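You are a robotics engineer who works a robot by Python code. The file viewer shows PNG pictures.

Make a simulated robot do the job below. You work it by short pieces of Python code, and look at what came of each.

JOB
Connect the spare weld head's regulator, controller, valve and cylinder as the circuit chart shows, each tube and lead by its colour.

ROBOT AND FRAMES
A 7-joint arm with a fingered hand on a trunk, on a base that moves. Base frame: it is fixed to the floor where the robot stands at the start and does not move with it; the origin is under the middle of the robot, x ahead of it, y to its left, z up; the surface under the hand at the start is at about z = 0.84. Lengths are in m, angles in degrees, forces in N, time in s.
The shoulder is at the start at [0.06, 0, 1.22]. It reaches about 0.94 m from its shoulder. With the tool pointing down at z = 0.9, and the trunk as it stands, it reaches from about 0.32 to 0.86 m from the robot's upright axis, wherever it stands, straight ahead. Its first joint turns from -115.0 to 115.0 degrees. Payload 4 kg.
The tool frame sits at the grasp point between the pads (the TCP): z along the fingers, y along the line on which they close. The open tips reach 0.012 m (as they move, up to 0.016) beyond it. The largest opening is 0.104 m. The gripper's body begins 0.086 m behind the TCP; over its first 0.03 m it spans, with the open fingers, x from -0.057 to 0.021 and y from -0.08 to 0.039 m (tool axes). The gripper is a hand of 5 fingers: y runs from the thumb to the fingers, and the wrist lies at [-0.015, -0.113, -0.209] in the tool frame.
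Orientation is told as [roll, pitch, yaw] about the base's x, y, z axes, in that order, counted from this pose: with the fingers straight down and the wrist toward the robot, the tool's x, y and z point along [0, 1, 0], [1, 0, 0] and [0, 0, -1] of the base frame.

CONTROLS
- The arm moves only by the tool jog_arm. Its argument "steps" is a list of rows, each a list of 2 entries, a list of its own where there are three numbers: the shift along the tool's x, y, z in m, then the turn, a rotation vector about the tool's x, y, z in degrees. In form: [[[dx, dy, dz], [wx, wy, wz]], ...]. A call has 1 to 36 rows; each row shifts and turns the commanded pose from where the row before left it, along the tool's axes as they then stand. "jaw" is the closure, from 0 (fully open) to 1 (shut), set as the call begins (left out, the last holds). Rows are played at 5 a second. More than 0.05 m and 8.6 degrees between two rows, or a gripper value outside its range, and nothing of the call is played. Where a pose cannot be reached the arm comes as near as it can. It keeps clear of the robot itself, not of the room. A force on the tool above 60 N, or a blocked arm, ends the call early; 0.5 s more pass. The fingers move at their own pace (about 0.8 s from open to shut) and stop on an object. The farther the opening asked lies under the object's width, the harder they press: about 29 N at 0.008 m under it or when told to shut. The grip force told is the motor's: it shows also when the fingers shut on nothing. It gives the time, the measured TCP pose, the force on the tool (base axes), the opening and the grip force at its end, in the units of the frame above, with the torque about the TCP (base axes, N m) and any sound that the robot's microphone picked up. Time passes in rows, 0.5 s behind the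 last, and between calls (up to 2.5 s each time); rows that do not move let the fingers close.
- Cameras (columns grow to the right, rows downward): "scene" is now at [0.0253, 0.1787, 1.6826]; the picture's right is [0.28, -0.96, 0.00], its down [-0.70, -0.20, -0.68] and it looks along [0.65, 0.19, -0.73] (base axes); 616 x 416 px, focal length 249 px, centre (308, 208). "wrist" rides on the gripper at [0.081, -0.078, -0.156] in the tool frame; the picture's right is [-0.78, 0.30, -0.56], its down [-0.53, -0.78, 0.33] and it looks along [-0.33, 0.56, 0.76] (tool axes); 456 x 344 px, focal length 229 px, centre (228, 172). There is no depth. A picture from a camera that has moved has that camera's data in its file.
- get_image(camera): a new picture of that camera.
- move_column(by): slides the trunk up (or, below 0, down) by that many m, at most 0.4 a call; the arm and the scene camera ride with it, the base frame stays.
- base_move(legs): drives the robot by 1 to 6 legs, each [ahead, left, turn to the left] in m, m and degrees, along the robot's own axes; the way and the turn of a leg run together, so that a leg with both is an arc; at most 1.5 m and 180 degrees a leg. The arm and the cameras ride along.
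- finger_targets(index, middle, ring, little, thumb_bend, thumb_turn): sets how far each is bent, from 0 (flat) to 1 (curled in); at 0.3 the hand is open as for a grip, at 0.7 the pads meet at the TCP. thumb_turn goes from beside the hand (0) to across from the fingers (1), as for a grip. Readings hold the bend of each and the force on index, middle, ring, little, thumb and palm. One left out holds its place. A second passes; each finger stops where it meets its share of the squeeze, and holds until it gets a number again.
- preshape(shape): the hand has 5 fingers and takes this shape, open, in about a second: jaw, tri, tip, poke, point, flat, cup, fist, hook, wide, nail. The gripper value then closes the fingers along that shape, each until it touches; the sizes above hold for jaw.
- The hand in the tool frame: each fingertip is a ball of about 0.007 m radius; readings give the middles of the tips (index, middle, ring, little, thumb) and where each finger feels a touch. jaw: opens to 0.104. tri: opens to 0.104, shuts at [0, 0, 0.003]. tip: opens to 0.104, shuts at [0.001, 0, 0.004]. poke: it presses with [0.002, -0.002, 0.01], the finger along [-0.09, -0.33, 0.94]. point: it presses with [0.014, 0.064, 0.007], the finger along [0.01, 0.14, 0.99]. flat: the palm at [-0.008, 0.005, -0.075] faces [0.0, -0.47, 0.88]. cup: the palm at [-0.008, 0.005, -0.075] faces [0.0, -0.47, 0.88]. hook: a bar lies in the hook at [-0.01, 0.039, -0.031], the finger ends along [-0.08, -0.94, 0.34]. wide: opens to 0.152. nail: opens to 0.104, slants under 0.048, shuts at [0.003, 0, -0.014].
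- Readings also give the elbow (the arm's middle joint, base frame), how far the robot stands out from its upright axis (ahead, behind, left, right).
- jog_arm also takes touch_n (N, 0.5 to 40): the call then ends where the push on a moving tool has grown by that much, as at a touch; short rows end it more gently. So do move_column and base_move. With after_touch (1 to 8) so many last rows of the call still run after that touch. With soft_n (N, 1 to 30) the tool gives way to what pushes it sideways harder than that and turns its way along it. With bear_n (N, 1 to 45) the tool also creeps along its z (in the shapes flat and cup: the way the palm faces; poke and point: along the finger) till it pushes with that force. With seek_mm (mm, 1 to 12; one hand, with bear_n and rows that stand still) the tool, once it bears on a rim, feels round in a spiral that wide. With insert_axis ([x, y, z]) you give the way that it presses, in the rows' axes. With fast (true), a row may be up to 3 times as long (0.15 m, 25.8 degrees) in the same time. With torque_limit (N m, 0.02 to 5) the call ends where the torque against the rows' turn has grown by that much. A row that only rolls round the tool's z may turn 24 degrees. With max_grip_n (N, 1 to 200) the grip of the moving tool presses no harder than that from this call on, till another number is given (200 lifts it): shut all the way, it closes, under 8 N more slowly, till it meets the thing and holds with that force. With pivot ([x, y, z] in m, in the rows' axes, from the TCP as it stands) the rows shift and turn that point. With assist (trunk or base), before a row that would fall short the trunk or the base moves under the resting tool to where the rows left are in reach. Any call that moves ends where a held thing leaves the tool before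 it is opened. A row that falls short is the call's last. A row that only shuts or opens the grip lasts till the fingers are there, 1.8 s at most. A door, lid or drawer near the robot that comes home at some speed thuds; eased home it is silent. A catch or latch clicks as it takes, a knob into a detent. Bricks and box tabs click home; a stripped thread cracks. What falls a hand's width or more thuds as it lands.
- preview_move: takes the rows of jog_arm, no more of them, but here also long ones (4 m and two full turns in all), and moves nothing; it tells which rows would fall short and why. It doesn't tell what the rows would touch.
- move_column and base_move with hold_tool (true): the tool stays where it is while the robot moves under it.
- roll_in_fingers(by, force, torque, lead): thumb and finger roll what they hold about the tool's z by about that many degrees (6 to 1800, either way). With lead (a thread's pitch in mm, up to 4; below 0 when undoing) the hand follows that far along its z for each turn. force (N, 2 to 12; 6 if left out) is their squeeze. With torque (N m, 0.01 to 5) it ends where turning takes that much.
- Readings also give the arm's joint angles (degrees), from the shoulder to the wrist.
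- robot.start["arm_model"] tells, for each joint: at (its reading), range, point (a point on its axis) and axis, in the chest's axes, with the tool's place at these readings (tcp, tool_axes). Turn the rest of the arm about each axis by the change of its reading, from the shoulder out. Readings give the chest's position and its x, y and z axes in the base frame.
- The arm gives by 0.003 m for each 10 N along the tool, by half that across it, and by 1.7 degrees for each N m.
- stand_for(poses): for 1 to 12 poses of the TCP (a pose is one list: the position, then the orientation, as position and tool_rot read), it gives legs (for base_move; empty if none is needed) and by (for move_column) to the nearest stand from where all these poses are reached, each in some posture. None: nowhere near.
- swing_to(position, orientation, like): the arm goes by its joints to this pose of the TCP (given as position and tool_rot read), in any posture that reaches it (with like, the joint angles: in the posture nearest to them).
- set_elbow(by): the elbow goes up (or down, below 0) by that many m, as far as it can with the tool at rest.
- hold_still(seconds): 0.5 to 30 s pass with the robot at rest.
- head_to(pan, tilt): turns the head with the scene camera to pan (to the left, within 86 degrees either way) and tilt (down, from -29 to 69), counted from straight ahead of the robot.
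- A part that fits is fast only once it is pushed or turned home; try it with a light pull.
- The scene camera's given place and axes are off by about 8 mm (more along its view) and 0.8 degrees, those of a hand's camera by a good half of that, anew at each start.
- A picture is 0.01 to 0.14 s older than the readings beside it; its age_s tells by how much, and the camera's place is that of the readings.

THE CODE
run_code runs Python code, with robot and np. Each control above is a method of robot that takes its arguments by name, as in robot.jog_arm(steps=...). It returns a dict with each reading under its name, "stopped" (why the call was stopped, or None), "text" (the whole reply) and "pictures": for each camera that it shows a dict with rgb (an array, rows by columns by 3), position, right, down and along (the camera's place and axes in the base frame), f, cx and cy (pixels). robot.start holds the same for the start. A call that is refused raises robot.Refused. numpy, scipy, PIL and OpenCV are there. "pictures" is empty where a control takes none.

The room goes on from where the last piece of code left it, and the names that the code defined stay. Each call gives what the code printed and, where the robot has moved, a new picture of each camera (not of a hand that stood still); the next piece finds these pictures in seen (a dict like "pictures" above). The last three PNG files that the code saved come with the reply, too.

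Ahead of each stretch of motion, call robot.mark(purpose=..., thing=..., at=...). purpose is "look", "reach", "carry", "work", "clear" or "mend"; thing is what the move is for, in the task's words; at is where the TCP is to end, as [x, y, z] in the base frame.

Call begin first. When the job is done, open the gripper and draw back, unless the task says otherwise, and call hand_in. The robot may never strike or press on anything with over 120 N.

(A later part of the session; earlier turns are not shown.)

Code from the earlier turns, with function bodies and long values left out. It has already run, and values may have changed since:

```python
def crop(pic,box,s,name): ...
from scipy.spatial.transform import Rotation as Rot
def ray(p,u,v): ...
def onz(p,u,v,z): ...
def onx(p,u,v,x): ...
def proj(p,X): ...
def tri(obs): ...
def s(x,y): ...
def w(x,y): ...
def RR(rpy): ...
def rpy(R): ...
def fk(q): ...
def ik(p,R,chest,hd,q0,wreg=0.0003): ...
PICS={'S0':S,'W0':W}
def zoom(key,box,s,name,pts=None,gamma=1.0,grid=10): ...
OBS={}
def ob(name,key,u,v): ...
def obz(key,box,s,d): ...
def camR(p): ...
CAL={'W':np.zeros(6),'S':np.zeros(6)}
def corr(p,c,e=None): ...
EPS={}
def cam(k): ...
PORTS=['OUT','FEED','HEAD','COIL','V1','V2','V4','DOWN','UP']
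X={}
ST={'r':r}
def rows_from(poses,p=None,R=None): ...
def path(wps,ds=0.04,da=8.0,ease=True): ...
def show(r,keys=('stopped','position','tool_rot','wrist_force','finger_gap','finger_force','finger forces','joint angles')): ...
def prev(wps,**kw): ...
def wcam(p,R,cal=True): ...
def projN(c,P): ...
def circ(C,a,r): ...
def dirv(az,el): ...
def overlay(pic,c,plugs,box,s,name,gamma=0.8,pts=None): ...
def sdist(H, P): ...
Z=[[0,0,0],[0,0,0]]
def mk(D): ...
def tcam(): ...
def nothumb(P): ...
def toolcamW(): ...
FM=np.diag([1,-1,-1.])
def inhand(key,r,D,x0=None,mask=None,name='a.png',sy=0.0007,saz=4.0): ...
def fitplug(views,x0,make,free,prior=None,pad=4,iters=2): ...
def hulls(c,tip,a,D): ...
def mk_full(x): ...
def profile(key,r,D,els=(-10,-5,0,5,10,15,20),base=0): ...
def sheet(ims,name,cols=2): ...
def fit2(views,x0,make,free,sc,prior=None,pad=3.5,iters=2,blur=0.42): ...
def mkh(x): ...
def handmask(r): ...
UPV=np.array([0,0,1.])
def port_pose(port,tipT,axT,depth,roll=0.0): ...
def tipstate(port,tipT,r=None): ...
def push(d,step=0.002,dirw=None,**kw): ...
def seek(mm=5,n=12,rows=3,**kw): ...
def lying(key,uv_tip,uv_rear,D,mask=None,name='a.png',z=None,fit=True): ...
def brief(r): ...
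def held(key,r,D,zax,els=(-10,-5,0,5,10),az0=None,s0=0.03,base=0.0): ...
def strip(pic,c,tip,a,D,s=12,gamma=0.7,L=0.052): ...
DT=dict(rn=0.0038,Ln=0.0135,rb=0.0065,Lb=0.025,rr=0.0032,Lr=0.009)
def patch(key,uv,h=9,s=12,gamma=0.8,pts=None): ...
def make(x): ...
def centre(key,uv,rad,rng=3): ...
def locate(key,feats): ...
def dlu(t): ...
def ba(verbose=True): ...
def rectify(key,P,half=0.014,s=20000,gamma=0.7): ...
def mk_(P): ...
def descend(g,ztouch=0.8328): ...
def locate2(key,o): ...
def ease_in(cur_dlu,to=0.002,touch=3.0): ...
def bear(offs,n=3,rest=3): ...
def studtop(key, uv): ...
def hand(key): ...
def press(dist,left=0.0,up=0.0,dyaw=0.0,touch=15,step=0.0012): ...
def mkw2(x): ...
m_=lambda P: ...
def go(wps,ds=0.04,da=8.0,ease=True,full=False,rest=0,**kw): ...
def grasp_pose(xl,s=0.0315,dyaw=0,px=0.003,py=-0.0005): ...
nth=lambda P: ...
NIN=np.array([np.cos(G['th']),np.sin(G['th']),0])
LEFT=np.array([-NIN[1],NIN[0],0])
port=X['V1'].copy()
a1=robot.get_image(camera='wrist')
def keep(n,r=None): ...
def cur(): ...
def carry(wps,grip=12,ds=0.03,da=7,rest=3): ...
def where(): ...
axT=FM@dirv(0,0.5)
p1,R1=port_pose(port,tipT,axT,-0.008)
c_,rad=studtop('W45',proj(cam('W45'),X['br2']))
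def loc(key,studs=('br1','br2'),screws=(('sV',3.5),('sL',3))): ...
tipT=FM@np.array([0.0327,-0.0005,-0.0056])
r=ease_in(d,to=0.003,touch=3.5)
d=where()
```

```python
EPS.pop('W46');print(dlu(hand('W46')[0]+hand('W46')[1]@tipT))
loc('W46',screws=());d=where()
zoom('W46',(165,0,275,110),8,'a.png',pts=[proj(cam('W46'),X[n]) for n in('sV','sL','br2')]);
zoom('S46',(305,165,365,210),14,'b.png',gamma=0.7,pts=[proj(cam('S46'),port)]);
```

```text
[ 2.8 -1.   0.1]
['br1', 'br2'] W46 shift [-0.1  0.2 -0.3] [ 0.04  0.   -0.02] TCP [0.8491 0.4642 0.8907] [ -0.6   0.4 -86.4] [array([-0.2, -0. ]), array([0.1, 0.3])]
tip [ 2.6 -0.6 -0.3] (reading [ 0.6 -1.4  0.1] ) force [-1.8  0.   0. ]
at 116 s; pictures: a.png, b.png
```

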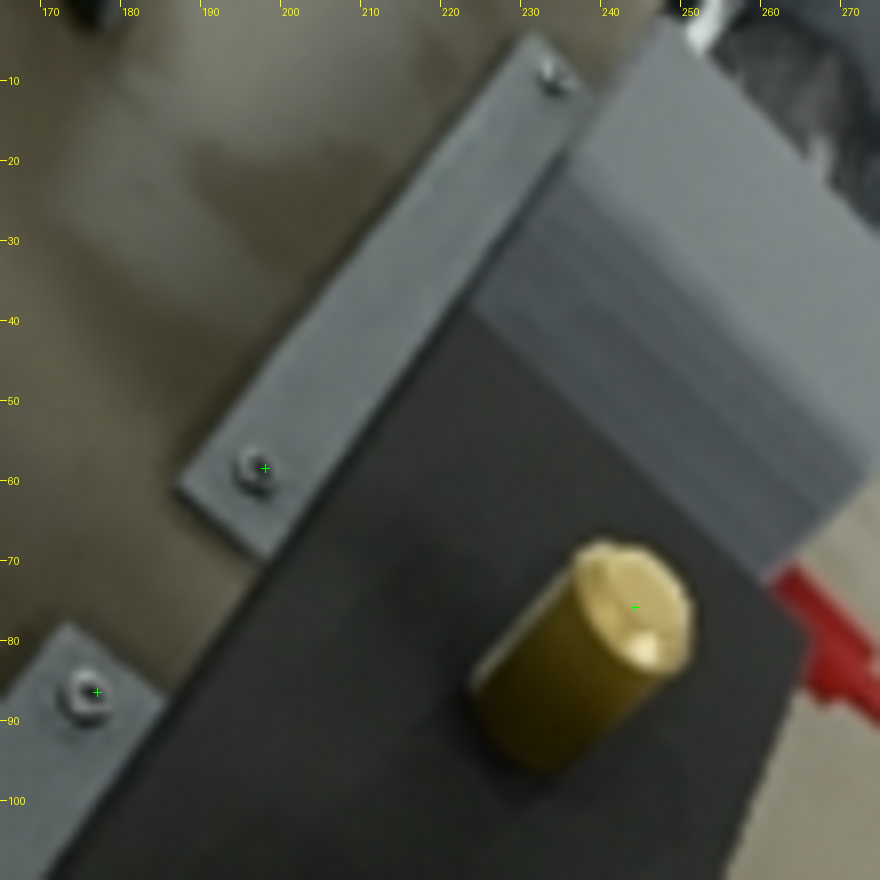

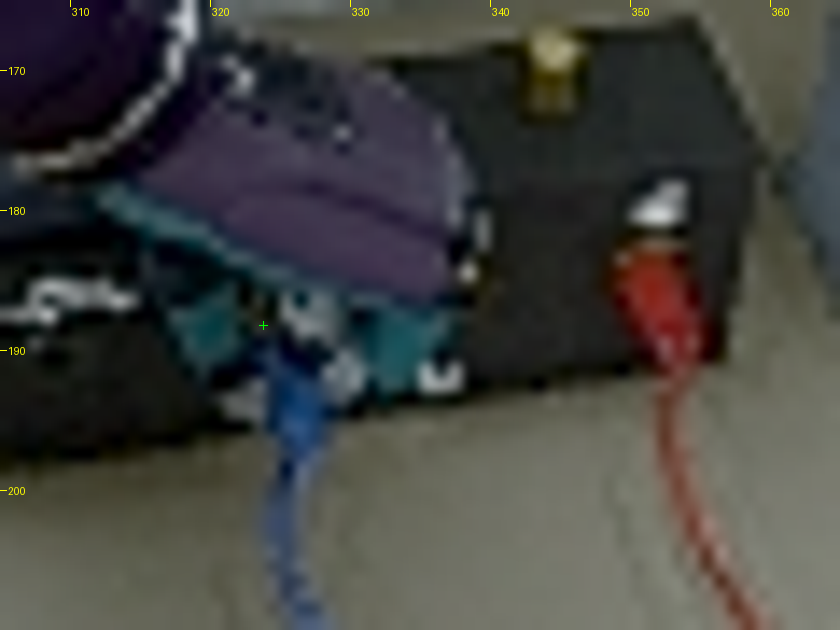

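```python
r=press(0.009,left=0.0004,up=0.0006,touch=8)
keep(47);loc('W47',screws=());d=where()
ims=[overlay(PICS['W47'],toolcamW(),[(FM@tipT,FM@axT,DT)],(190,170,280,260),7,None)]
if d[0]>5.5 and r['finger_gap']>0.006:
    p,R=cur();corr_=-LEFT*np.clip(d[1],-1.5,1.5)/1000-UPV*np.clip(d[2],-1.5,1.5)/1000
    r=brief(robot.jog_arm(steps=rows_from([(p+corr_/2,R),(p+corr_,R)])+rows_from([(p+NIN*0.001*i,R) for i in range(1,11)])+[Z]*2,max_grip_n=20,touch_n=17))
    keep(48);loc('W48',screws=());d=where()
    ims.append(overlay(PICS['W48'],toolcamW(),[(FM@tipT,FM@axT,DT)],(190,170,280,260),7,None))
sheet(ims,'a.png')
```

```text
time: 118.5
position: [0.8549, 0.4629, 0.8921]
tool_rot: [-0.8, 0.3, -86.5]
wrist_force: [-8.2, -1.9, 0.4]
mean force: [-7.54, -1.75, 0.09]
wrist_torque: [0.0, 0.03, -0.03]
finger_gap: 0.0096
finger_force: 11.7
finger forces: [11.3, 0.0, 0.1, 0.1, 10.7, 0.0]
fingertips: [[0.0013, 0.0127, 0.0033], [-0.0077, -0.0019, -0.0588], [-0.0249, -0.0049, -0.0648], [-0.0369, -0.0051, -0.0699], [-0.0003, -0.011, 0.0032]]
touch: [[0.0014, 0.0078, 0.0041], -, -, -, [0.0, -0.0066, 0.004]]
['br1', 'br2'] W47 shift [ 0.4  0.7 -0.9] [ 0.12 -0.04  0.02] TCP [0.8563 0.4646 0.8914] [ -0.6   0.4 -86.5] [array([-0.3,  0.2]), array([-0.4,  0.2])]
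tip [ 9.8 -0.8  0.4] (reading [ 8.3 -2.3  1. ] ) force [-7.6 -1.2  0.1]
time: 121.5
position: [0.861, 0.4656, 0.8909]
tool_rot: [-1.0, 0.2, -86.7]
wrist_force: [-13.6, -2.2, -0.1]
mean force: [-14.04, -0.93, 0.42]
wrist_torque: [0.0, 0.08, -0.04]
finger_gap: 0.0089
finger_force: 20.5
finger forces: [16.9, 0.0, 0.0, 0.0, 16.4, 0.0]
fingertips: [[0.0009, 0.0112, 0.0045], [-0.0077, -0.0019, -0.0588], [-0.0249, -0.0049, -0.0648], [-0.0369, -0.0051, -0.0699], [-0.0013, -0.0113, 0.0036]]
touch: [[0.0011, 0.0077, 0.0038], -, -, -, [-0.0005, -0.0063, 0.0038]]
heard: snap
['br1', 'br2'] W48 shift [ 0.3  0.  -0.2] [ 0.02 -0.03  0.02] TCP [0.8628 0.4659 0.8906] [ -1.    0.3 -86.7] [array([-0.2, -0.2]), array([-0. ,  0.1])]
tip [16.4  0.  -0.6] (reading [14.6 -0.2 -0.3] ) force [-14.1   0.    0.4]
at 122 s; pictures: scene, wrist, a.png
```

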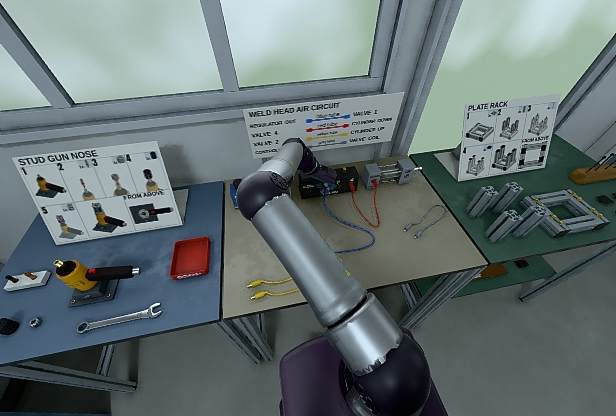

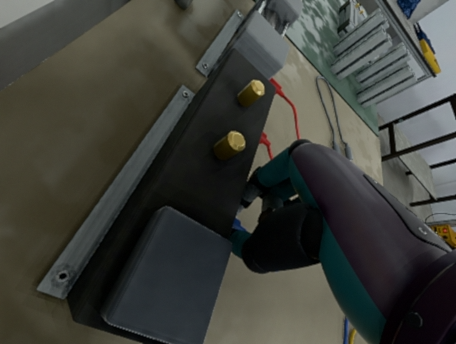

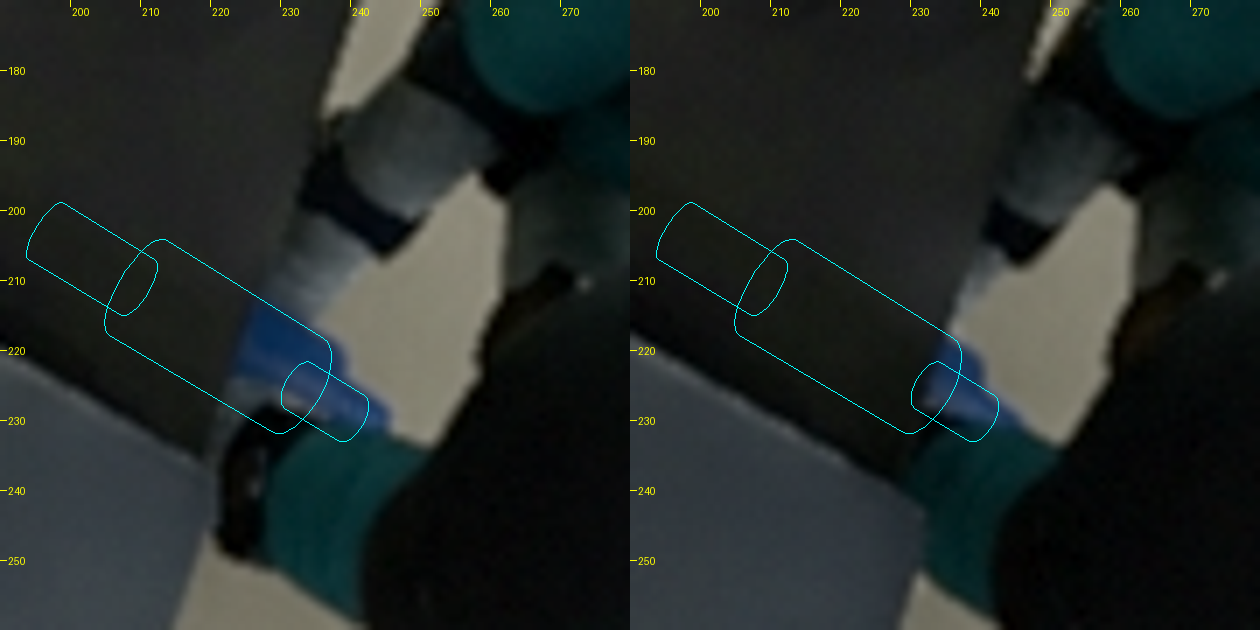

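```python
def pull_check(thing):
    p,R=cur();F=np.array(ST['r'].get('mean force') or ST['r']['wrist_force'])@NIN;dist=0.00055*(4-F)
    robot.mark(purpose="work",thing="light pull on the "+thing,at=[float(a) for a in p-NIN*0.004])
    r=push(-dist,step=0.0025,rest=2);F=np.array(r.get('mean force') or r['wrist_force'])@NIN;print('pull',round(F,1));return r,F
r,F=pull_check("blue plug in valve port 1")
keep(49);loc('W49',screws=());d=where()
overlay(PICS['W49'],cam('W49'),[(port+NIN*0.0125,NIN,DT)],(190,170,280,260),7,'a.png')
if F>2.5:
    robot.mark(purpose="clear",thing="blue plug in valve port 1",at=[0.80,0.49,0.94])
    r=robot.jog_arm(steps=[Z],jaw=0.76);ST['r']=r;show(r)
    p,R=cur()
    r=go([(p+[-0.005,0,0.022],R),([0.81,0.49,0.945],[0,0,-68]),([0.72,0.57,0.96],[0,0,-20])],ds=0.035,rest=1)
    keep(50)
    zoom('W50',(0,0,330,344),4,'b.png',gamma=0.7,pts=[proj(cam('W50'),X[n]) for n in PORTS]);
```

```text
time: 122.8
position: [0.8584, 0.4641, 0.89]
tool_rot: [-0.5, 0.4, -86.2]
wrist_force: [2.5, -2.3, -1.7]
mean force: [2.04, -1.96, -0.67]
wrist_torque: [-0.04, 0.05, 0.03]
finger_gap: 0.0089
finger_force: 20.1
finger forces: [17.9, 0.0, 0.0, 0.0, 16.4, 0.0]
fingertips: [[0.0009, 0.0112, 0.0045], [-0.0077, -0.0019, -0.0588], [-0.0249, -0.0049, -0.0648], [-0.0369, -0.0051, -0.0699], [0.0028, -0.0113, 0.0026]]
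touch: [[0.0015, 0.0074, 0.0048], -, -, -, [0.0021, -0.0061, 0.0031]]
pull 1.9
['br1', 'br2'] W49 shift [ 0.1  1.1 -1.2] [ 0.16 -0.03 -0.01] TCP [0.8599 0.465  0.8903] [ -0.3   0.4 -86.3] [array([-0.5,  0.7]), array([-0.3,  0.1])]
tip [13.5 -0.4 -0.5] (reading [12.  -1.2 -0.9] ) force [ 1.9 -2.1 -0.7]
at 123 s; pictures: scene, wrist, a.png
```

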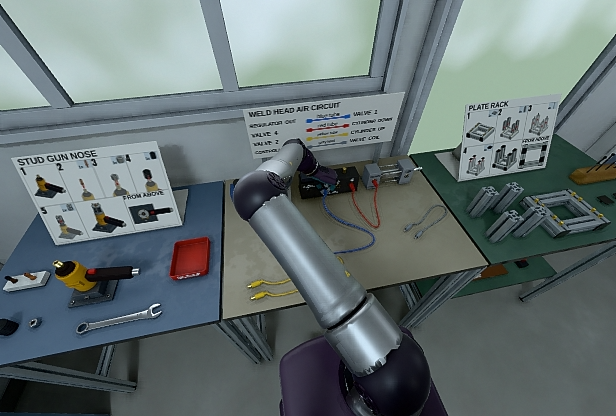

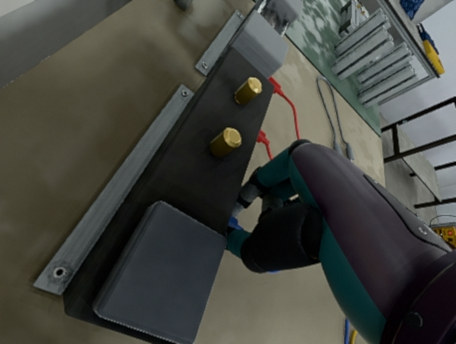

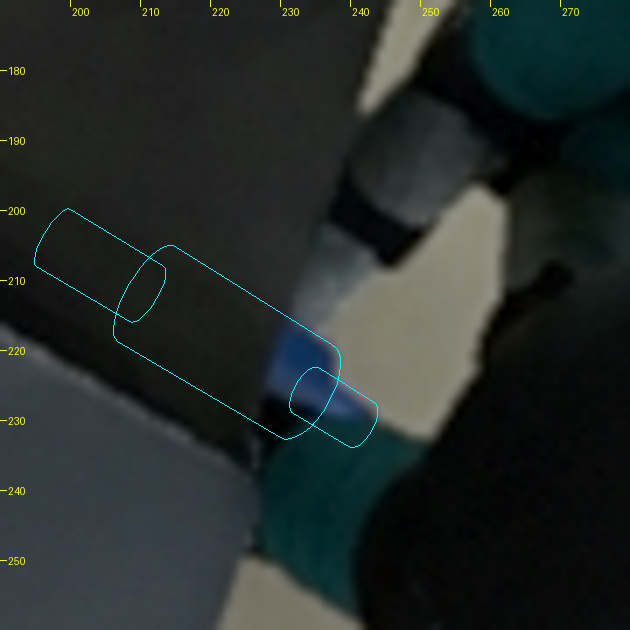

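```python
robot.mark(purpose="clear",thing="blue plug in valve port 1",at=[0.81,0.49,0.945])
r=robot.jog_arm(steps=[Z],jaw=0.76);ST['r']=r;show(r)
p,R=cur()
robot.mark(purpose="reach",thing="blue tube's second plug",at=[0.65,0.60,0.853])
r=go([(p+[-0.006,0,0.022],R),([0.81,0.49,0.945],[0,0,-68]),([0.70,0.56,0.96],[0,0,-20])],ds=0.035,rest=1)
keep(50)
zoom('W50',(0,0,330,344),4,'b.png',gamma=0.7,pts=[proj(cam('W50'),X[n]) for n in PORTS]);
```

```text
stopped: None | position: [0.8581, 0.4656, 0.8904] | tool_rot: [-0.6, 0.3, -86.3] | wrist_force: [-0.4, -0.2, 1.4] | finger_gap: 0.0253 | finger_force: 0.1 | finger forces: [0.0, 0.1, 0.0, 0.0, 0.0, 0.0] | joint angles: [-28.2, 69.4, -49.0, 63.6, 9.8, 61.0, 89.8]
12 rows stopped: None | position: [0.699, 0.5599, 0.9605] | tool_rot: [-0.3, -0.4, -19.8] | wrist_force: [-0.1, -0.2, 0.8] | finger_gap: 0.0252 | finger_force: 0.0 | finger forces: [0.1, 0.0, 0.0, 0.1, 0.0, 0.0] | joint angles: [-51.3, 29.6, -45.8, 118.7, -12.6, 9.6, 51.2]
at 127 s; pictures: scene, wrist, b.png
```

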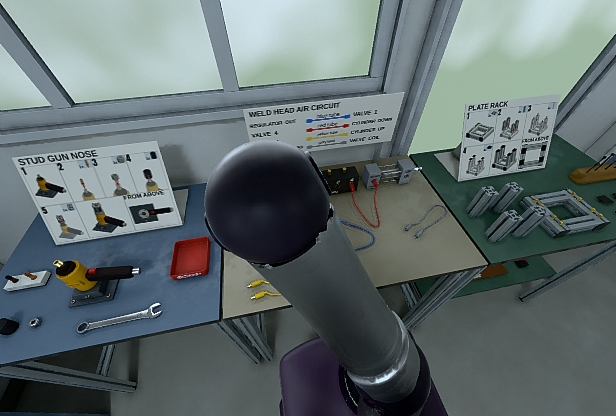

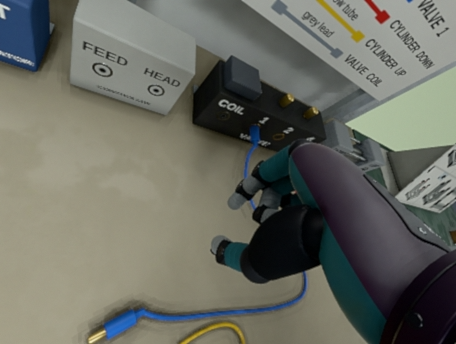

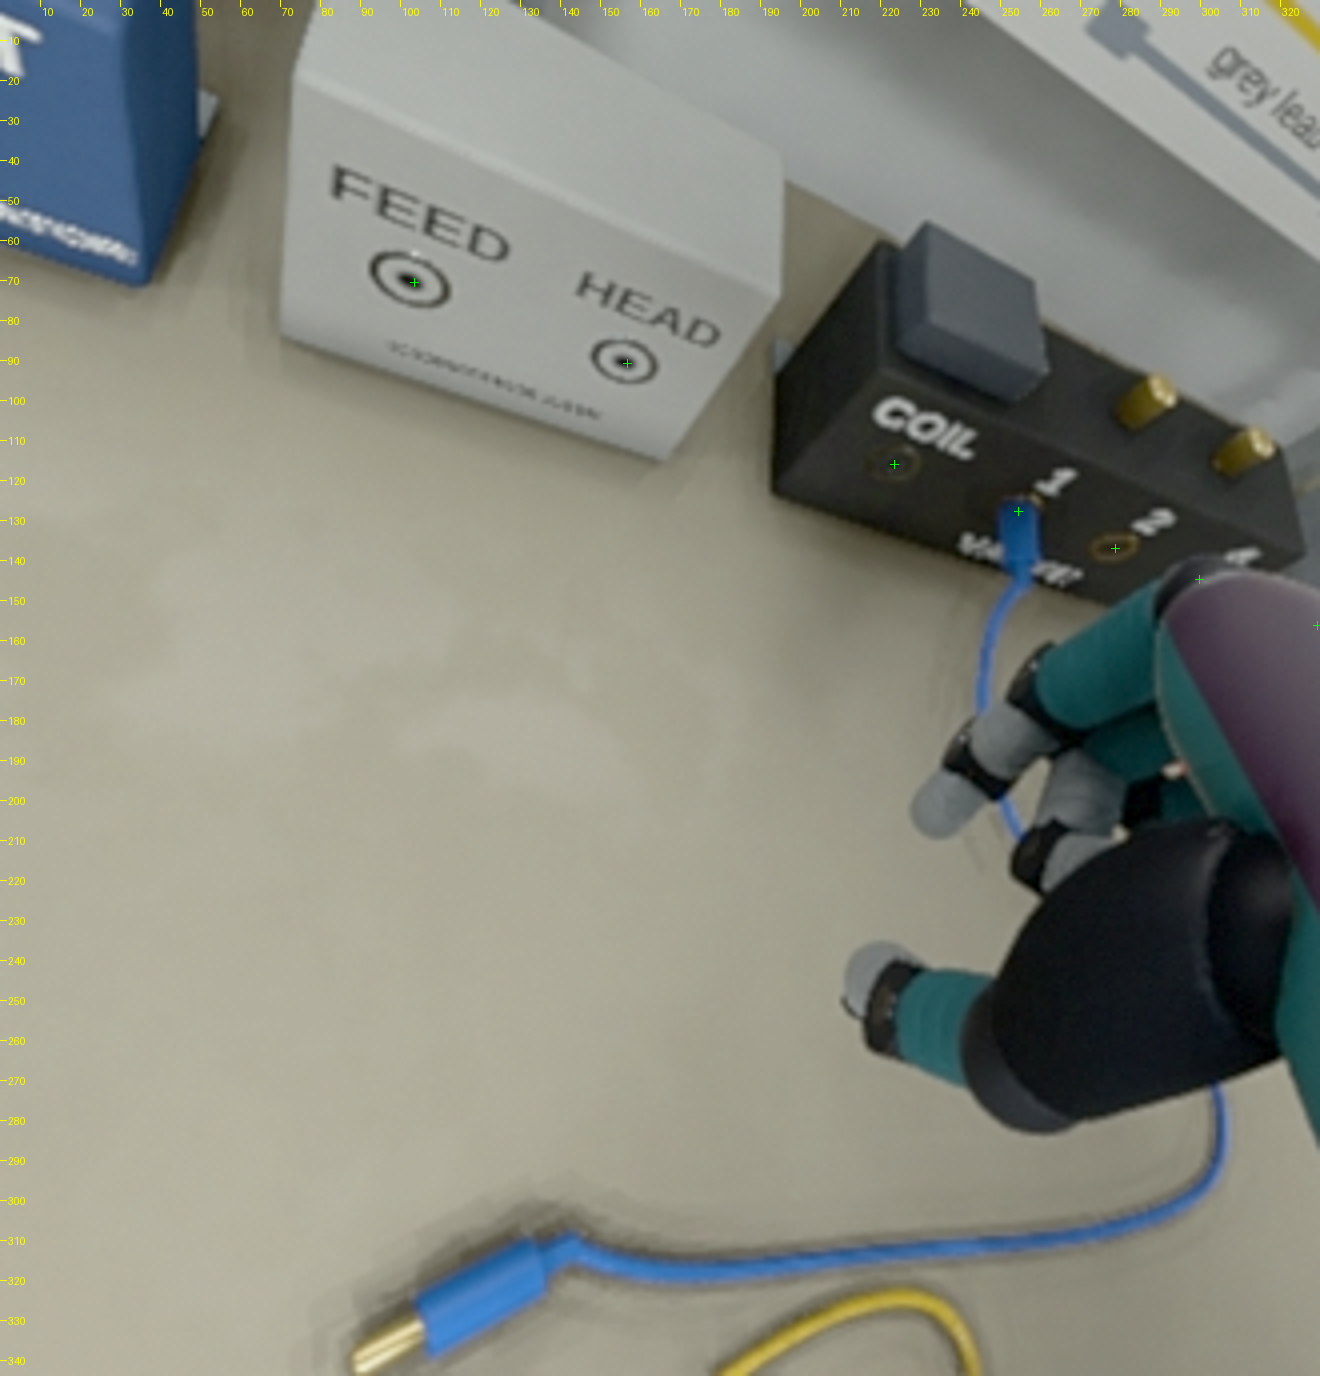

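```python
for n,uv,rad in(('FEED',(102.5,69.8),7),('HEAD',(156,90.3),7),('V2',(278.6,136.8),5)):
    c_,q=centre('W50',uv,rad,rng=1.5);ob(n,'W50',*c_);print(n,c_,q)
ob('COIL','W50',223.4,115.8)
xl=lying('W50',(89,340),(144,311.5),DT)
g,yw=grasp_pose(xl,s=0.033,px=0,py=0);print(g,yw)
r=go([([g[0]+0.025,g[1]-0.015,0.91],[0,0,yw-10]),([g[0],g[1],0.875],[0,0,yw])],ds=0.03,jaw=0.75,rest=1)
keep(51)
c=cam('W51');t=proj(c,xl[:3]);b=proj(c,xl[:3]-0.048*dirv(xl[3],0))
xl=lying('W51',t,b,DT,mask=nth,name='b.png')
g,yw=grasp_pose(xl,s=0.0335,px=0,py=0);print(g,yw,cur()[0])
```

```text
FEED [102.5    70.175] 0.9580391200902718
HEAD [156.125  90.425] 0.9455460066690647
V2 [278.225 136.925] 0.8750747956256791
clicked [  0.6052   0.6341   0.847  113.5173   0.    ] len 0.0486
fit [  0.6046   0.634    0.847  114.6947   0.    ] 221
[0.6184 0.604  0.847 ] 24.69471492796484
8 rows stopped: None | position: [0.6171, 0.6042, 0.8753] | tool_rot: [0.2, 0.1, 24.5] | wrist_force: [-0.5, 0.1, 0.1] | finger_gap: 0.0252 | finger_force: 0.0 | finger forces: [0.0, 0.1, 0.1, 0.0, 0.0, 0.0] | joint angles: [-22.4, 31.1, -15.4, 132.9, -33.7, -24.1, 27.4]
clicked [  0.6046   0.634    0.847  114.6947   0.    ] len 0.048
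fit [  0.6042   0.6332   0.847  114.6064   0.    ] 115
[0.6181 0.6028 0.847 ] 24.606383309057023 [0.618  0.6049 0.8758]
at 129 s; pictures: scene, wrist, a.png, b.png
```

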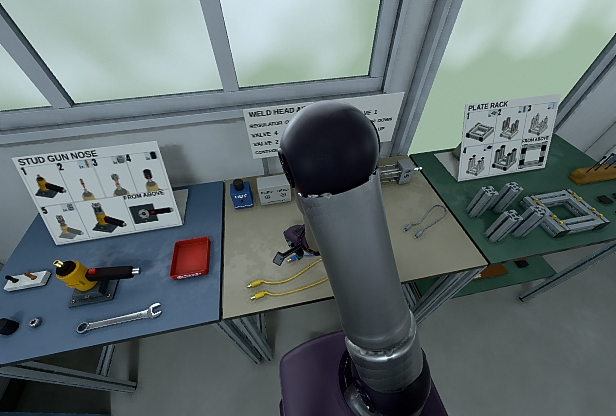

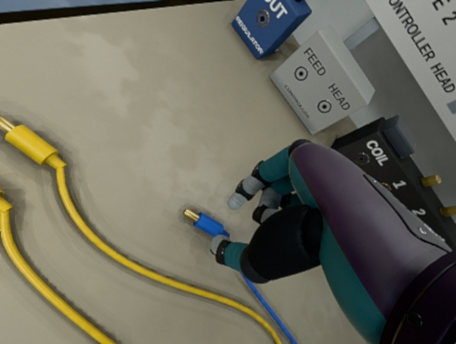

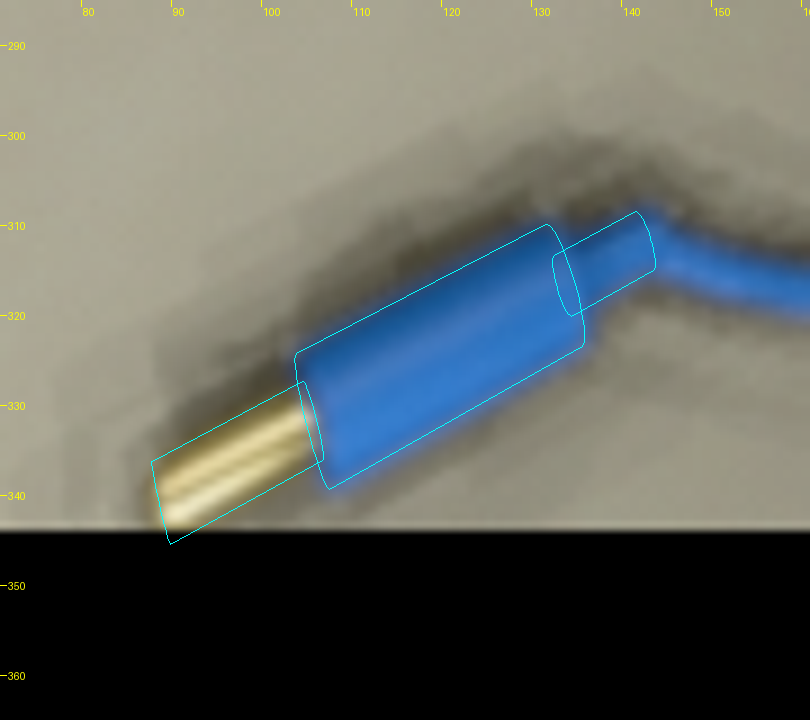

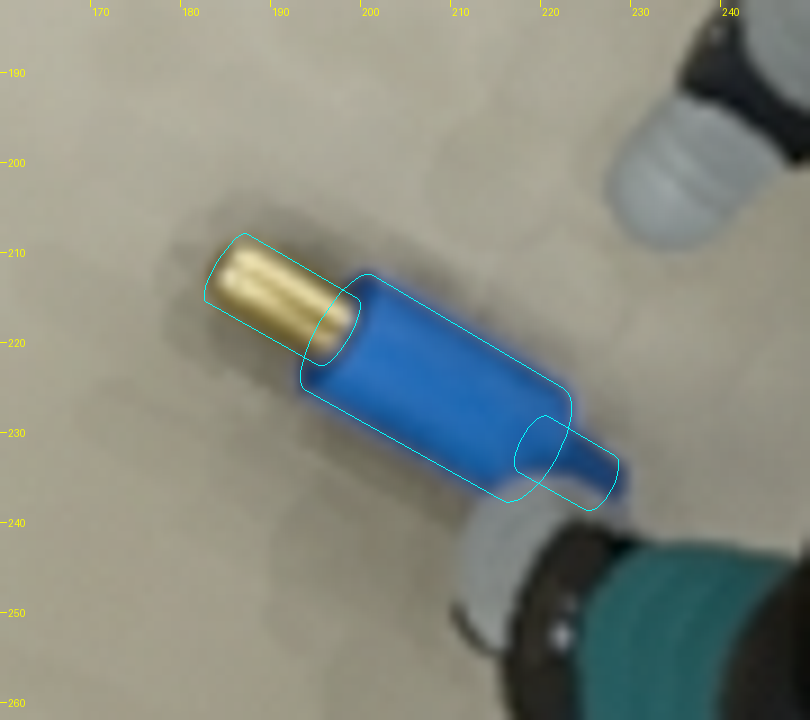

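```python
r=descend(g,ztouch=0.8525);keep(52);print('off',(cur()[0]-g)[:2],cur()[0][2])
if abs(cur()[0][2]-0.8525)<0.0025:
    r=brief(robot.jog_arm(steps=[Z]*2,jaw=1.0,max_grip_n=7,bear_n=3))
keep(53);print(cur()[0])
sheet([overlay(PICS[k],cam(k),[mk(DT)(xl)],(170,180,270,270),7,None) for k in('W52','W53')],'a.png')
kt,res=tri([(cam('W2'),125+485/8,60+188/8),(cam('W1'),115+327/7,100+122/7),(cam('S1'),305+208/6,195+76/6)]);print('knob top',kt,res,(kt-X['OUT'])@NIN)
print('knob radius',[onz(cam('W2'),125+a/8,60+b/8,kt[2])-kt for a,b in((398,165),(573,215),(470,105),(520,272))])
port=X['OUT'].copy();port[2]=0.885
tipT=FM@np.array([0.034,-0.0005,-0.0056]);axT=FM@dirv(0,0.5)
for roll in(0,12,20):
    p1,R1=port_pose(port,tipT,axT,-0.03,roll);p2,_=port_pose(port,tipT,axT,0.022,roll)
    q=np.array(r['joint angles'])
    for p_,R_ in path([([0.70,0.70,0.91],[0,0,-30]),(p1,R1),(p2,R1)]): q,e,er=ik(p_,R_,np.array(r['chest position']),4.4,q)
    print(roll,rpy(R1),q.round(0),e);prev([([0.70,0.70,0.91],[0,0,-30]),(p1,R1),(p2,R1)])
```

```text
time: 131.3
position: [0.6168, 0.6011, 0.8525]
tool_rot: [0.2, 0.1, 24.5]
wrist_force: [-0.1, -0.5, 0.0]
wrist_torque: [0.0, 0.01, -0.04]
finger_gap: 0.0252
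finger_force: 0.0
finger forces: [0.0, 0.0, 0.0, 0.1, 0.1, 0.0]
fingertips: [[-0.0004, 0.0198, 0.0036], [-0.009, -0.0036, -0.0471], [-0.0252, -0.0073, -0.056], [-0.0356, -0.0079, -0.0623], [0.0, -0.02, 0.0028]]
stopped in row 9: the force on the tool changed by as much as was asked; the commanded pose now lies on the row's line, as far along as the tool got
off [-0.0017 -0.0007] 0.8529930904023908
time: 133.1
position: [0.6175, 0.6013, 0.8525]
tool_rot: [0.3, -0.2, 24.6]
wrist_force: [0.6, -0.6, 4.1]
mean force: [0.48, -0.23, 3.18]
wrist_torque: [0.01, -0.04, -0.01]
finger_gap: 0.0083
finger_force: 7.2
finger forces: [10.6, 0.0, 0.0, 0.0, 6.7, 0.1]
fingertips: [[0.0011, 0.0121, 0.0043], [-0.0088, -0.0032, -0.0554], [-0.0249, -0.0062, -0.0634], [-0.0366, -0.0059, -0.0672], [0.0009, -0.0126, 0.0028]]
touch: [[0.001, 0.0101, 0.0075], -, -, -, [-0.0003, -0.0063, 0.0043]]
[0.6178 0.6025 0.8521]
knob top [0.8934 0.7837 0.9484] [array([ 0.3, -0.2]), array([ 0.4, -0.2]), array([-0.2,  0.3])] 0.03569380849785517
knob radius [array([-0.0113,  0.0135,  0.    ]), array([ 0.0097, -0.0146,  0.    ]), array([0.0133, 0.0119, 0.    ]), array([-0.0113, -0.014 ,  0.    ])]
0 [ -0.5      0.     -86.1557] [-32.  91. -58.   2.  25. 105. 116.] 0.0040661403706008315
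17 would fall short: row 17 (row 17: joint 4 at its end (1 is at the shoulder); short by 0.008 m and 0.0 degrees; no clear posture reaches the last pose from here; it does with the base 0.1 m ahead and 0.0 to the left; it does with the tool turned by [23.0, -20.0, 0.0] degrees about the base axes; with assist the robot looks for a place from which the rows are in reach)
fingertips at the last pose, as now bent (base frame): [[0.847, 0.766, 0.885], [0.837, 0.781, 0.944], [0.821, 0.783, 0.952], [0.81, 0.783, 0.957], [0.844, 0.79, 0.886]]
12 [ -0.5     12.     -86.1557] [-37.  83. -54.  23.  30.  92. 110.] 1.1215207141171607e-05
17 every row is in reach
fingertips at the last pose, as now bent (base frame): [[0.847, 0.766, 0.882], [0.837, 0.768, 0.943], [0.821, 0.768, 0.952], [0.81, 0.768, 0.957], [0.844, 0.789, 0.888]]
20 [ -0.5     20.     -86.1557] [-38.  79. -51.  33.  34.  84. 105.] 6.289259690593831e-06
17 every row is in reach
fingertips at the last pose, as now bent (base frame): [[0.847, 0.767, 0.881], [0.838, 0.76, 0.941], [0.822, 0.759, 0.95], [0.811, 0.758, 0.955], [0.844, 0.789, 0.89]]
at 133 s; pictures: scene, wrist, a.png
```

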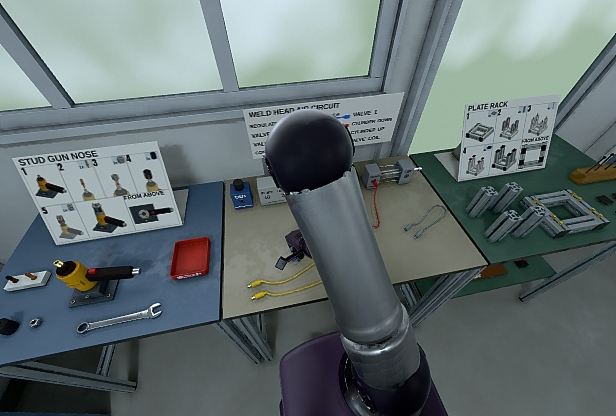

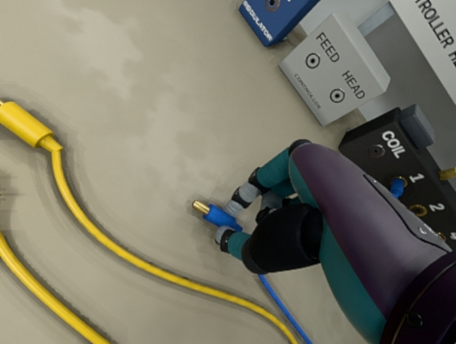

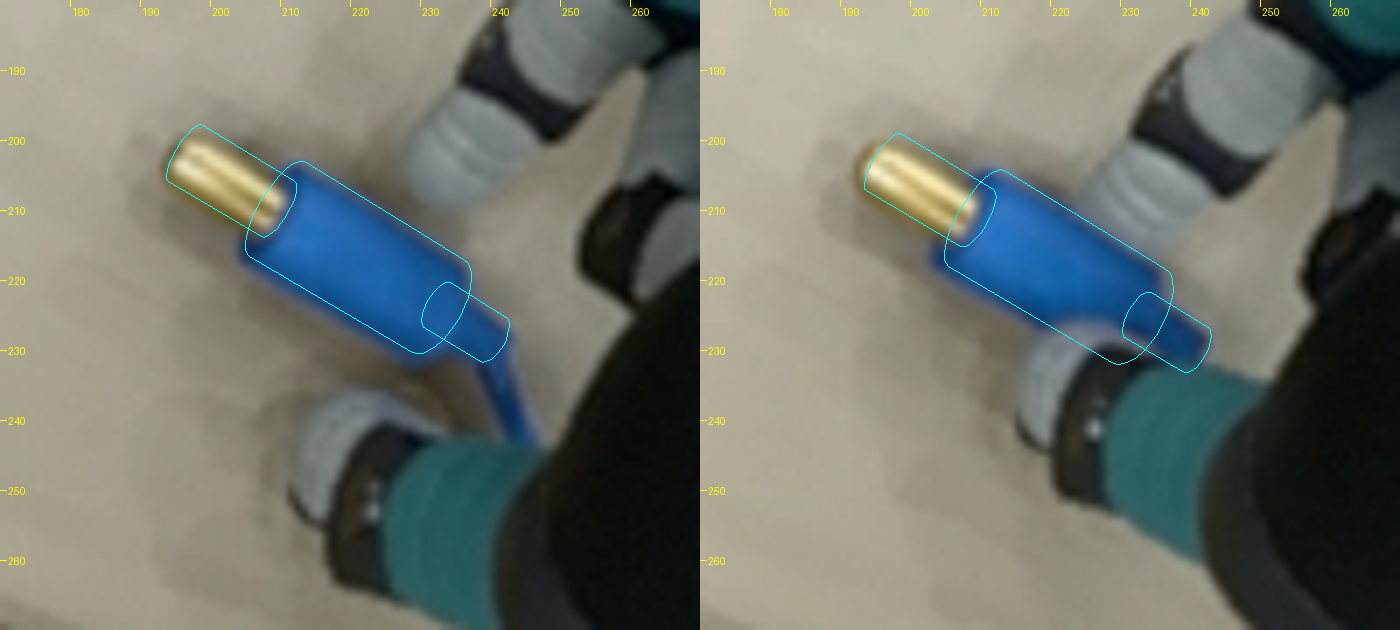

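```python
ROLL=20
p1,R1=port_pose(port,tipT,axT,-0.035,ROLL)
robot.mark(purpose="carry",thing="blue tube's second plug to regulator OUT",at=[float(a) for a in p1])
r=carry([([0.64,0.635,0.90],[0,0,0]),([0.725,0.745,0.905],[0,10,-58]),(p1,R1)]);
keep(54);where()
o=held('W54',r,DT,-0.0056,els=(-4,0,4,8))
sheet([strip(PICS['W54'],toolcamW(),*o[e],DT,s=10) for e in o],'a.png')
zoom('W54',(0,50,230,344),4,'b.png',gamma=0.7,pts=[proj(cam('W54'),P) for P in(X['OUT'],kt,X['regTL'],X['regTR'])]);
```

```text
time: 137.9
position: [0.7887, 0.773, 0.8887]
tool_rot: [-1.1, 20.1, -86.4]
wrist_force: [0.3, -0.5, -0.5]
mean force: [-0.34, 0.07, -0.38]
wrist_torque: [0.01, -0.01, 0.01]
finger_gap: 0.0073
finger_force: 12.0
finger forces: [11.5, 0.0, 0.0, 0.1, 11.6, 0.0]
fingertips: [[0.0007, 0.0109, 0.0042], [-0.0088, -0.0015, -0.0586], [-0.0246, -0.0051, -0.066], [-0.0368, -0.0064, -0.0698], [0.0009, -0.0126, 0.0028]]
touch: [[0.0006, 0.0069, 0.004], -, -, -, [-0.0006, -0.007, 0.0038]]
tip [-35.3  -0.9  -1.7] (reading [-35.6  -1.3  -2.3] ) force [-0.3  0.1 -0.4]
mid [ 0.0008  0.0009 -0.0035] az of pinch -0.5 touch [[0.0006, 0.0069, 0.004], None, None, None, [-0.0006, -0.007, 0.0038]]
[ 0.0325  0.0004 -0.0056 -0.4123 -4.    ] [ 0.0332  0.0001 -0.0079] 222
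[ 0.0332  0.0003 -0.0056  1.5762  0.    ] [ 0.034   0.0012 -0.0056] 215
[ 0.034   0.0003 -0.0056  3.4719  4.    ] [ 0.0347  0.0023 -0.0032] 223
[ 0.035   0.0001 -0.0056  5.6033  8.    ] [ 0.0353  0.0035 -0.0007] 245
at 138 s; pictures: scene, wrist, a.png, b.png
```

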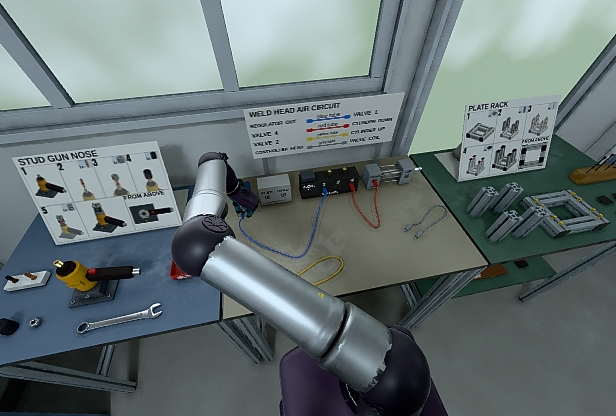

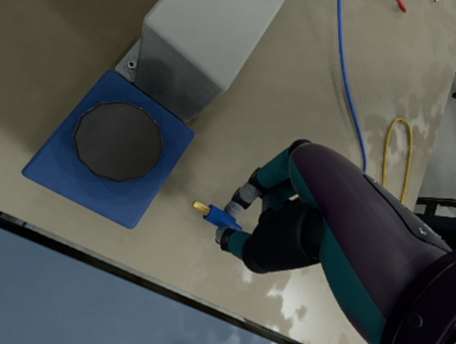

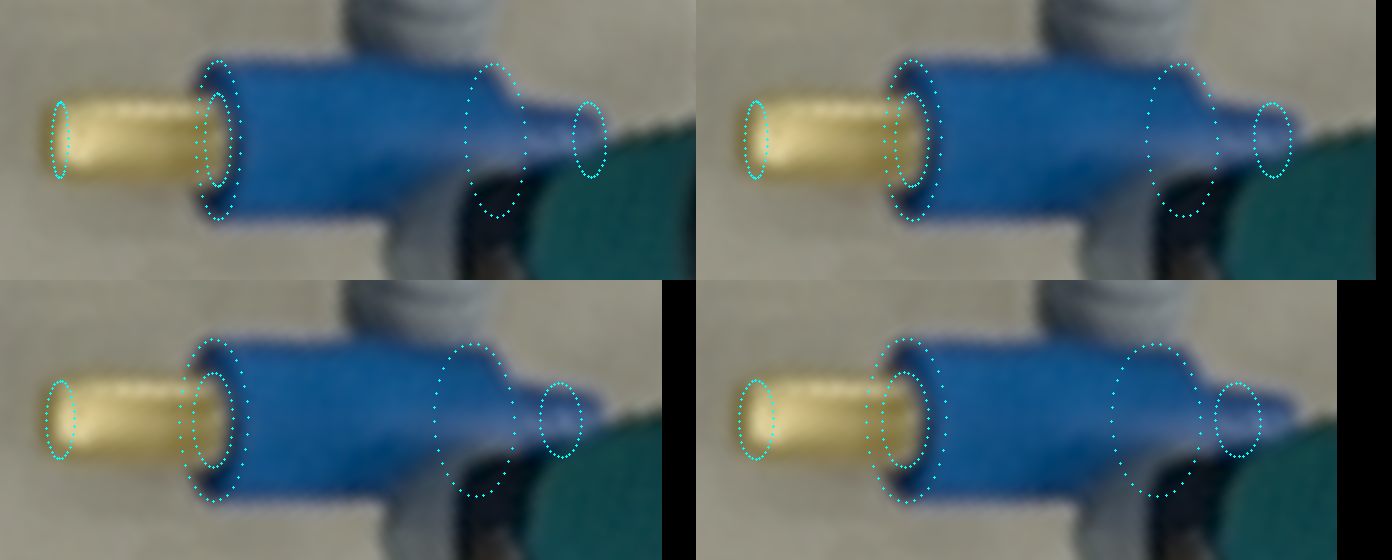

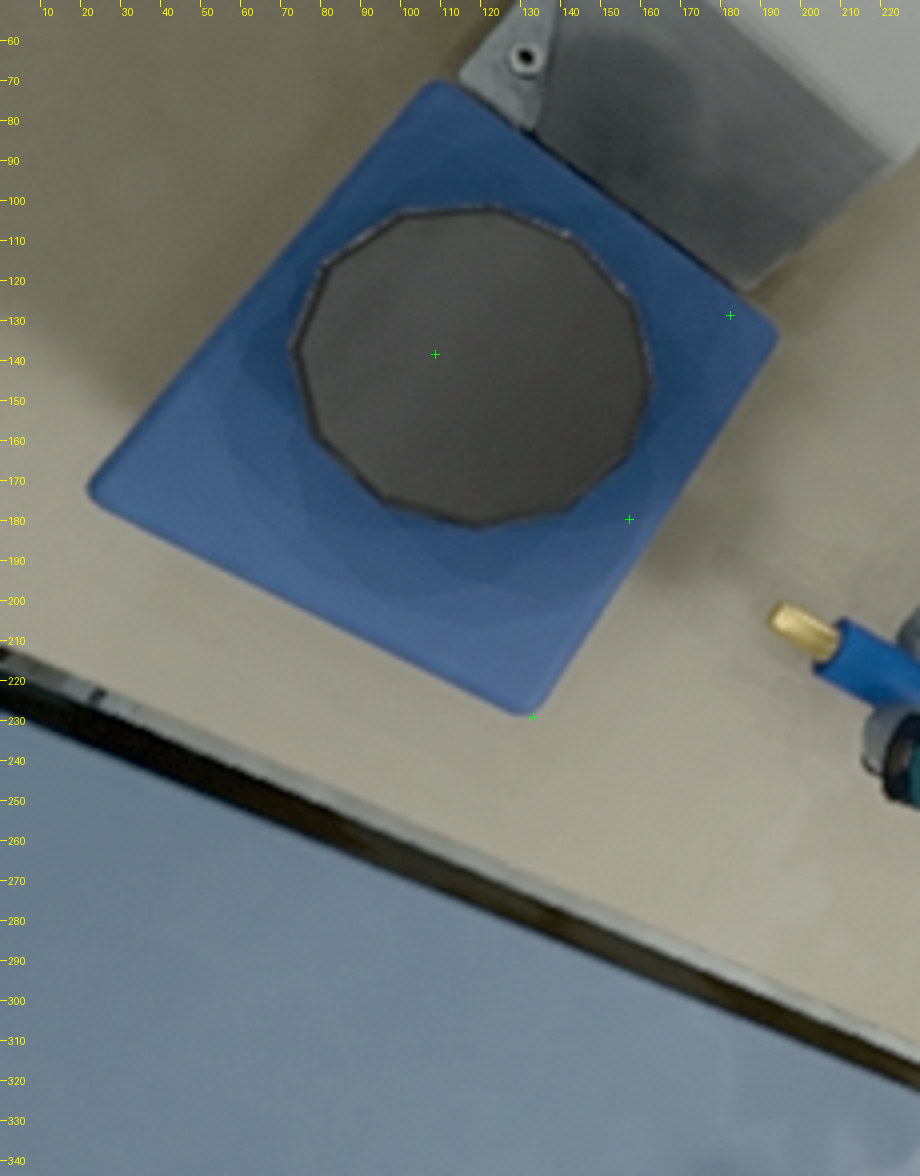

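```python
c=cam('W54')
L_=[dlu(onz(c,u/4,50+v/4,0.924)) for u,v in((110,514),(300,611),(500,711))];R_=[dlu(onz(c,u/4,50+v/4,0.924)) for u,v in((470,91),(600,188),(760,309))];F_=[dlu(onz(c,u/4,50+v/4,0.924)) for u,v in((560,680),(660,523),(760,368))]
print(L_,R_,F_,dlu(onz(c,118.3,141.7,0.955)))
off=(np.mean(L_,0)[1]+np.mean(R_,0)[1])/2;print('centre left mm',off)
port=port+LEFT*np.clip(off,-1.5,1.5)/1000*0.7
tipT=FM@np.array([0.0347,0.0016,-0.0050]);axT=FM@dirv(1.5,0.5)
where()
p1,R1=port_pose(port,tipT,axT,-0.008,ROLL)
r=go([(p1,R1)],ds=0.012,da=4,rest=1)
keep(55);d=where()
overlay(PICS['W55'],toolcamW(),[(FM@tipT,FM@axT,DT)],(50,70,270,270),5,'a.png',pts=[proj(cam('W55'),port)]);
```

```text
[array([55.8, 34.5, 39. ]), array([32.9, 34.7, 39. ]), array([ 5.1, 34.7, 39. ])] [array([ 55.2, -35.6,  39. ]), array([ 34.7, -35.6,  39. ]), array([  5.9, -35.3,  39. ])] [array([ 0.6, 27.5, 39. ]), array([ 0.8,  1.3, 39. ]), array([  0.8, -27.4,  39. ])] [31.3  0.7 70. ]
centre left mm -0.43333333333333357
tip [-34.6   1.2  -0.4] (reading [-34.9   0.8  -1.1] ) force [-0.3  0.1 -0.4]
5 rows stopped: None | position: [0.8165, 0.7744, 0.8899] | tool_rot: [-0.8, 19.9, -87.7] | wrist_force: [0.5, -0.8, -0.5] | finger_gap: 0.0071 | finger_force: 11.7 | finger forces: [11.7, 0.1, 0.0, 0.0, 11.8, 0.1] | joint angles: [-45.2, 74.8, -54.3, 47.2, 36.7, 80.2, 102.6]
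tip [-7.4 -0.1  0.8] (reading [-6.9 -0.5  0.3] ) force [ 0.4 -0.8 -0.5]
at 139 s; pictures: scene, wrist, a.png
```

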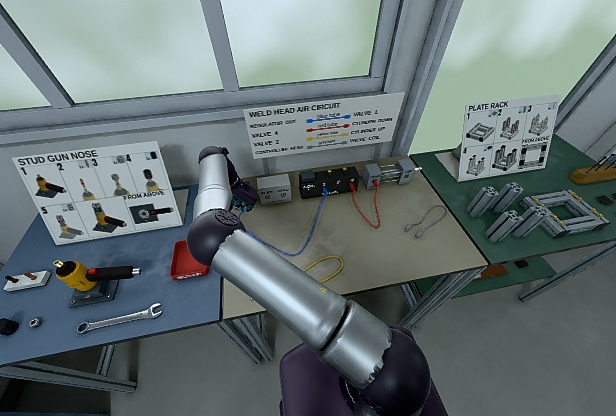

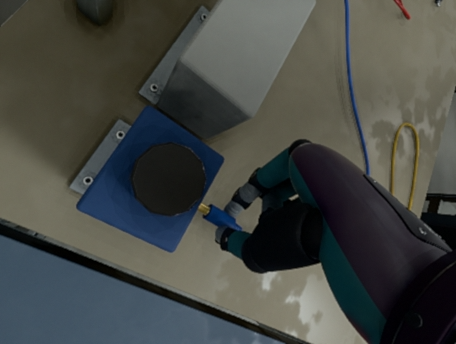

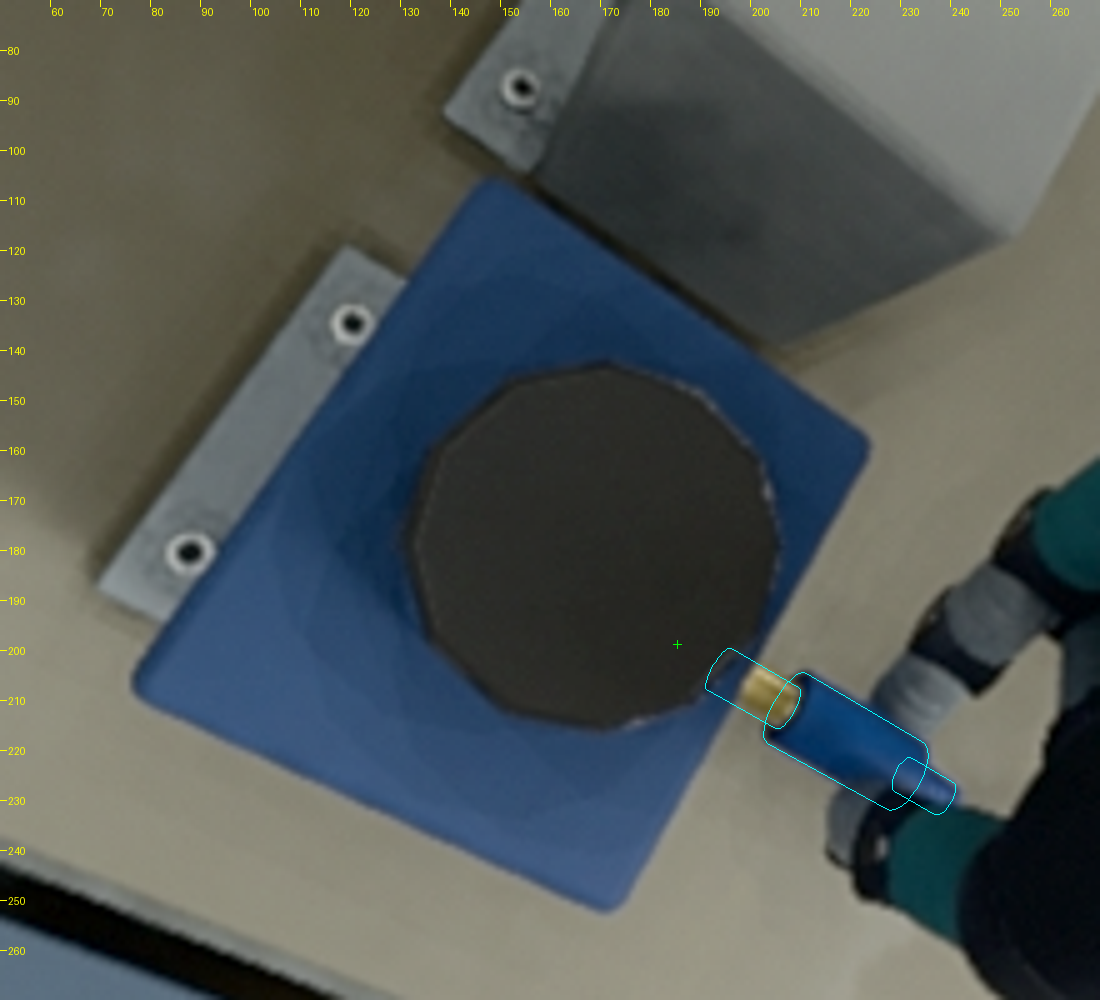

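```python
c=cam('W55');s1,_=centre('W55',(120.4,134.6),4.5,1.5);s2,_=centre('W55',(88,180.4),4.5,1.5)
A,B=onz(c,*s1,0.8477),onz(c,*s2,0.8477);print(dlu(A),dlu(B));X['sO1'],X['sO2']=A,B
p,R=hand('W55');dv=dlu(p+R@tipT);off=(dlu(A)[1]+dlu(B)[1])/2;print(dv,off)
d=where();d[1]=dv[1]-off;d[2]*=0.6;print(d)
robot.mark(purpose="work",thing="push blue plug into regulator OUT",at=[float(a) for a in port_pose(port,tipT,axT,0.012,ROLL)[0]])
r=ease_in(d,to=0.003,touch=3.5)
keep(56);loc('W56',studs=(),screws=(('sO1',4.5),('sO2',4.5)));d=where()
overlay(PICS['W56'],toolcamW(),[(FM@tipT,FM@axT,DT)],(180,170,270,260),8,'a.png',pts=[proj(cam('W56'),port)]);
```

```text
[ 68.7 -22.8 -37.3] [ 68.6  23.2 -37.3]
[-7.6  0.1  1.1] 0.1999999999999993
tip [-7.4 -0.1  0.8] (reading [-6.9 -0.5  0.3] ) force [ 0.4 -0.8 -0.5]
[-7.4  -0.1   0.48]
time: 141.5
position: [0.8246, 0.7742, 0.8898]
tool_rot: [-0.8, 20.0, -87.7]
wrist_force: [-2.8, -0.1, -0.1]
mean force: [-1.8, 0.21, 0.41]
wrist_torque: [0.01, -0.01, 0.01]
finger_gap: 0.007
finger_force: 12.2
finger forces: [11.4, 0.0, 0.1, 0.0, 12.0, 0.0]
fingertips: [[0.0007, 0.0109, 0.0042], [-0.0088, -0.0015, -0.0586], [-0.0246, -0.0051, -0.066], [-0.0368, -0.0064, -0.0698], [0.0009, -0.0126, 0.0028]]
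touch: [[0.0017, 0.0075, 0.0058], -, -, -, [-0.0003, -0.0074, 0.0035]]
['sO1', 'sO2'] W56 shift [-0.3 -0.2 -0.1] [-0.03  0.05  0.01] TCP [0.8257 0.7758 0.8905] [ -0.6  19.8 -87.7] [array([-0.1,  0. ]), array([ 0.2, -0. ])]
tip [2.4 0.3 1. ] (reading [ 1.1 -1.3  0.2] ) force [-1.8  0.3  0.4]
at 142 s; pictures: scene, wrist, a.png
```

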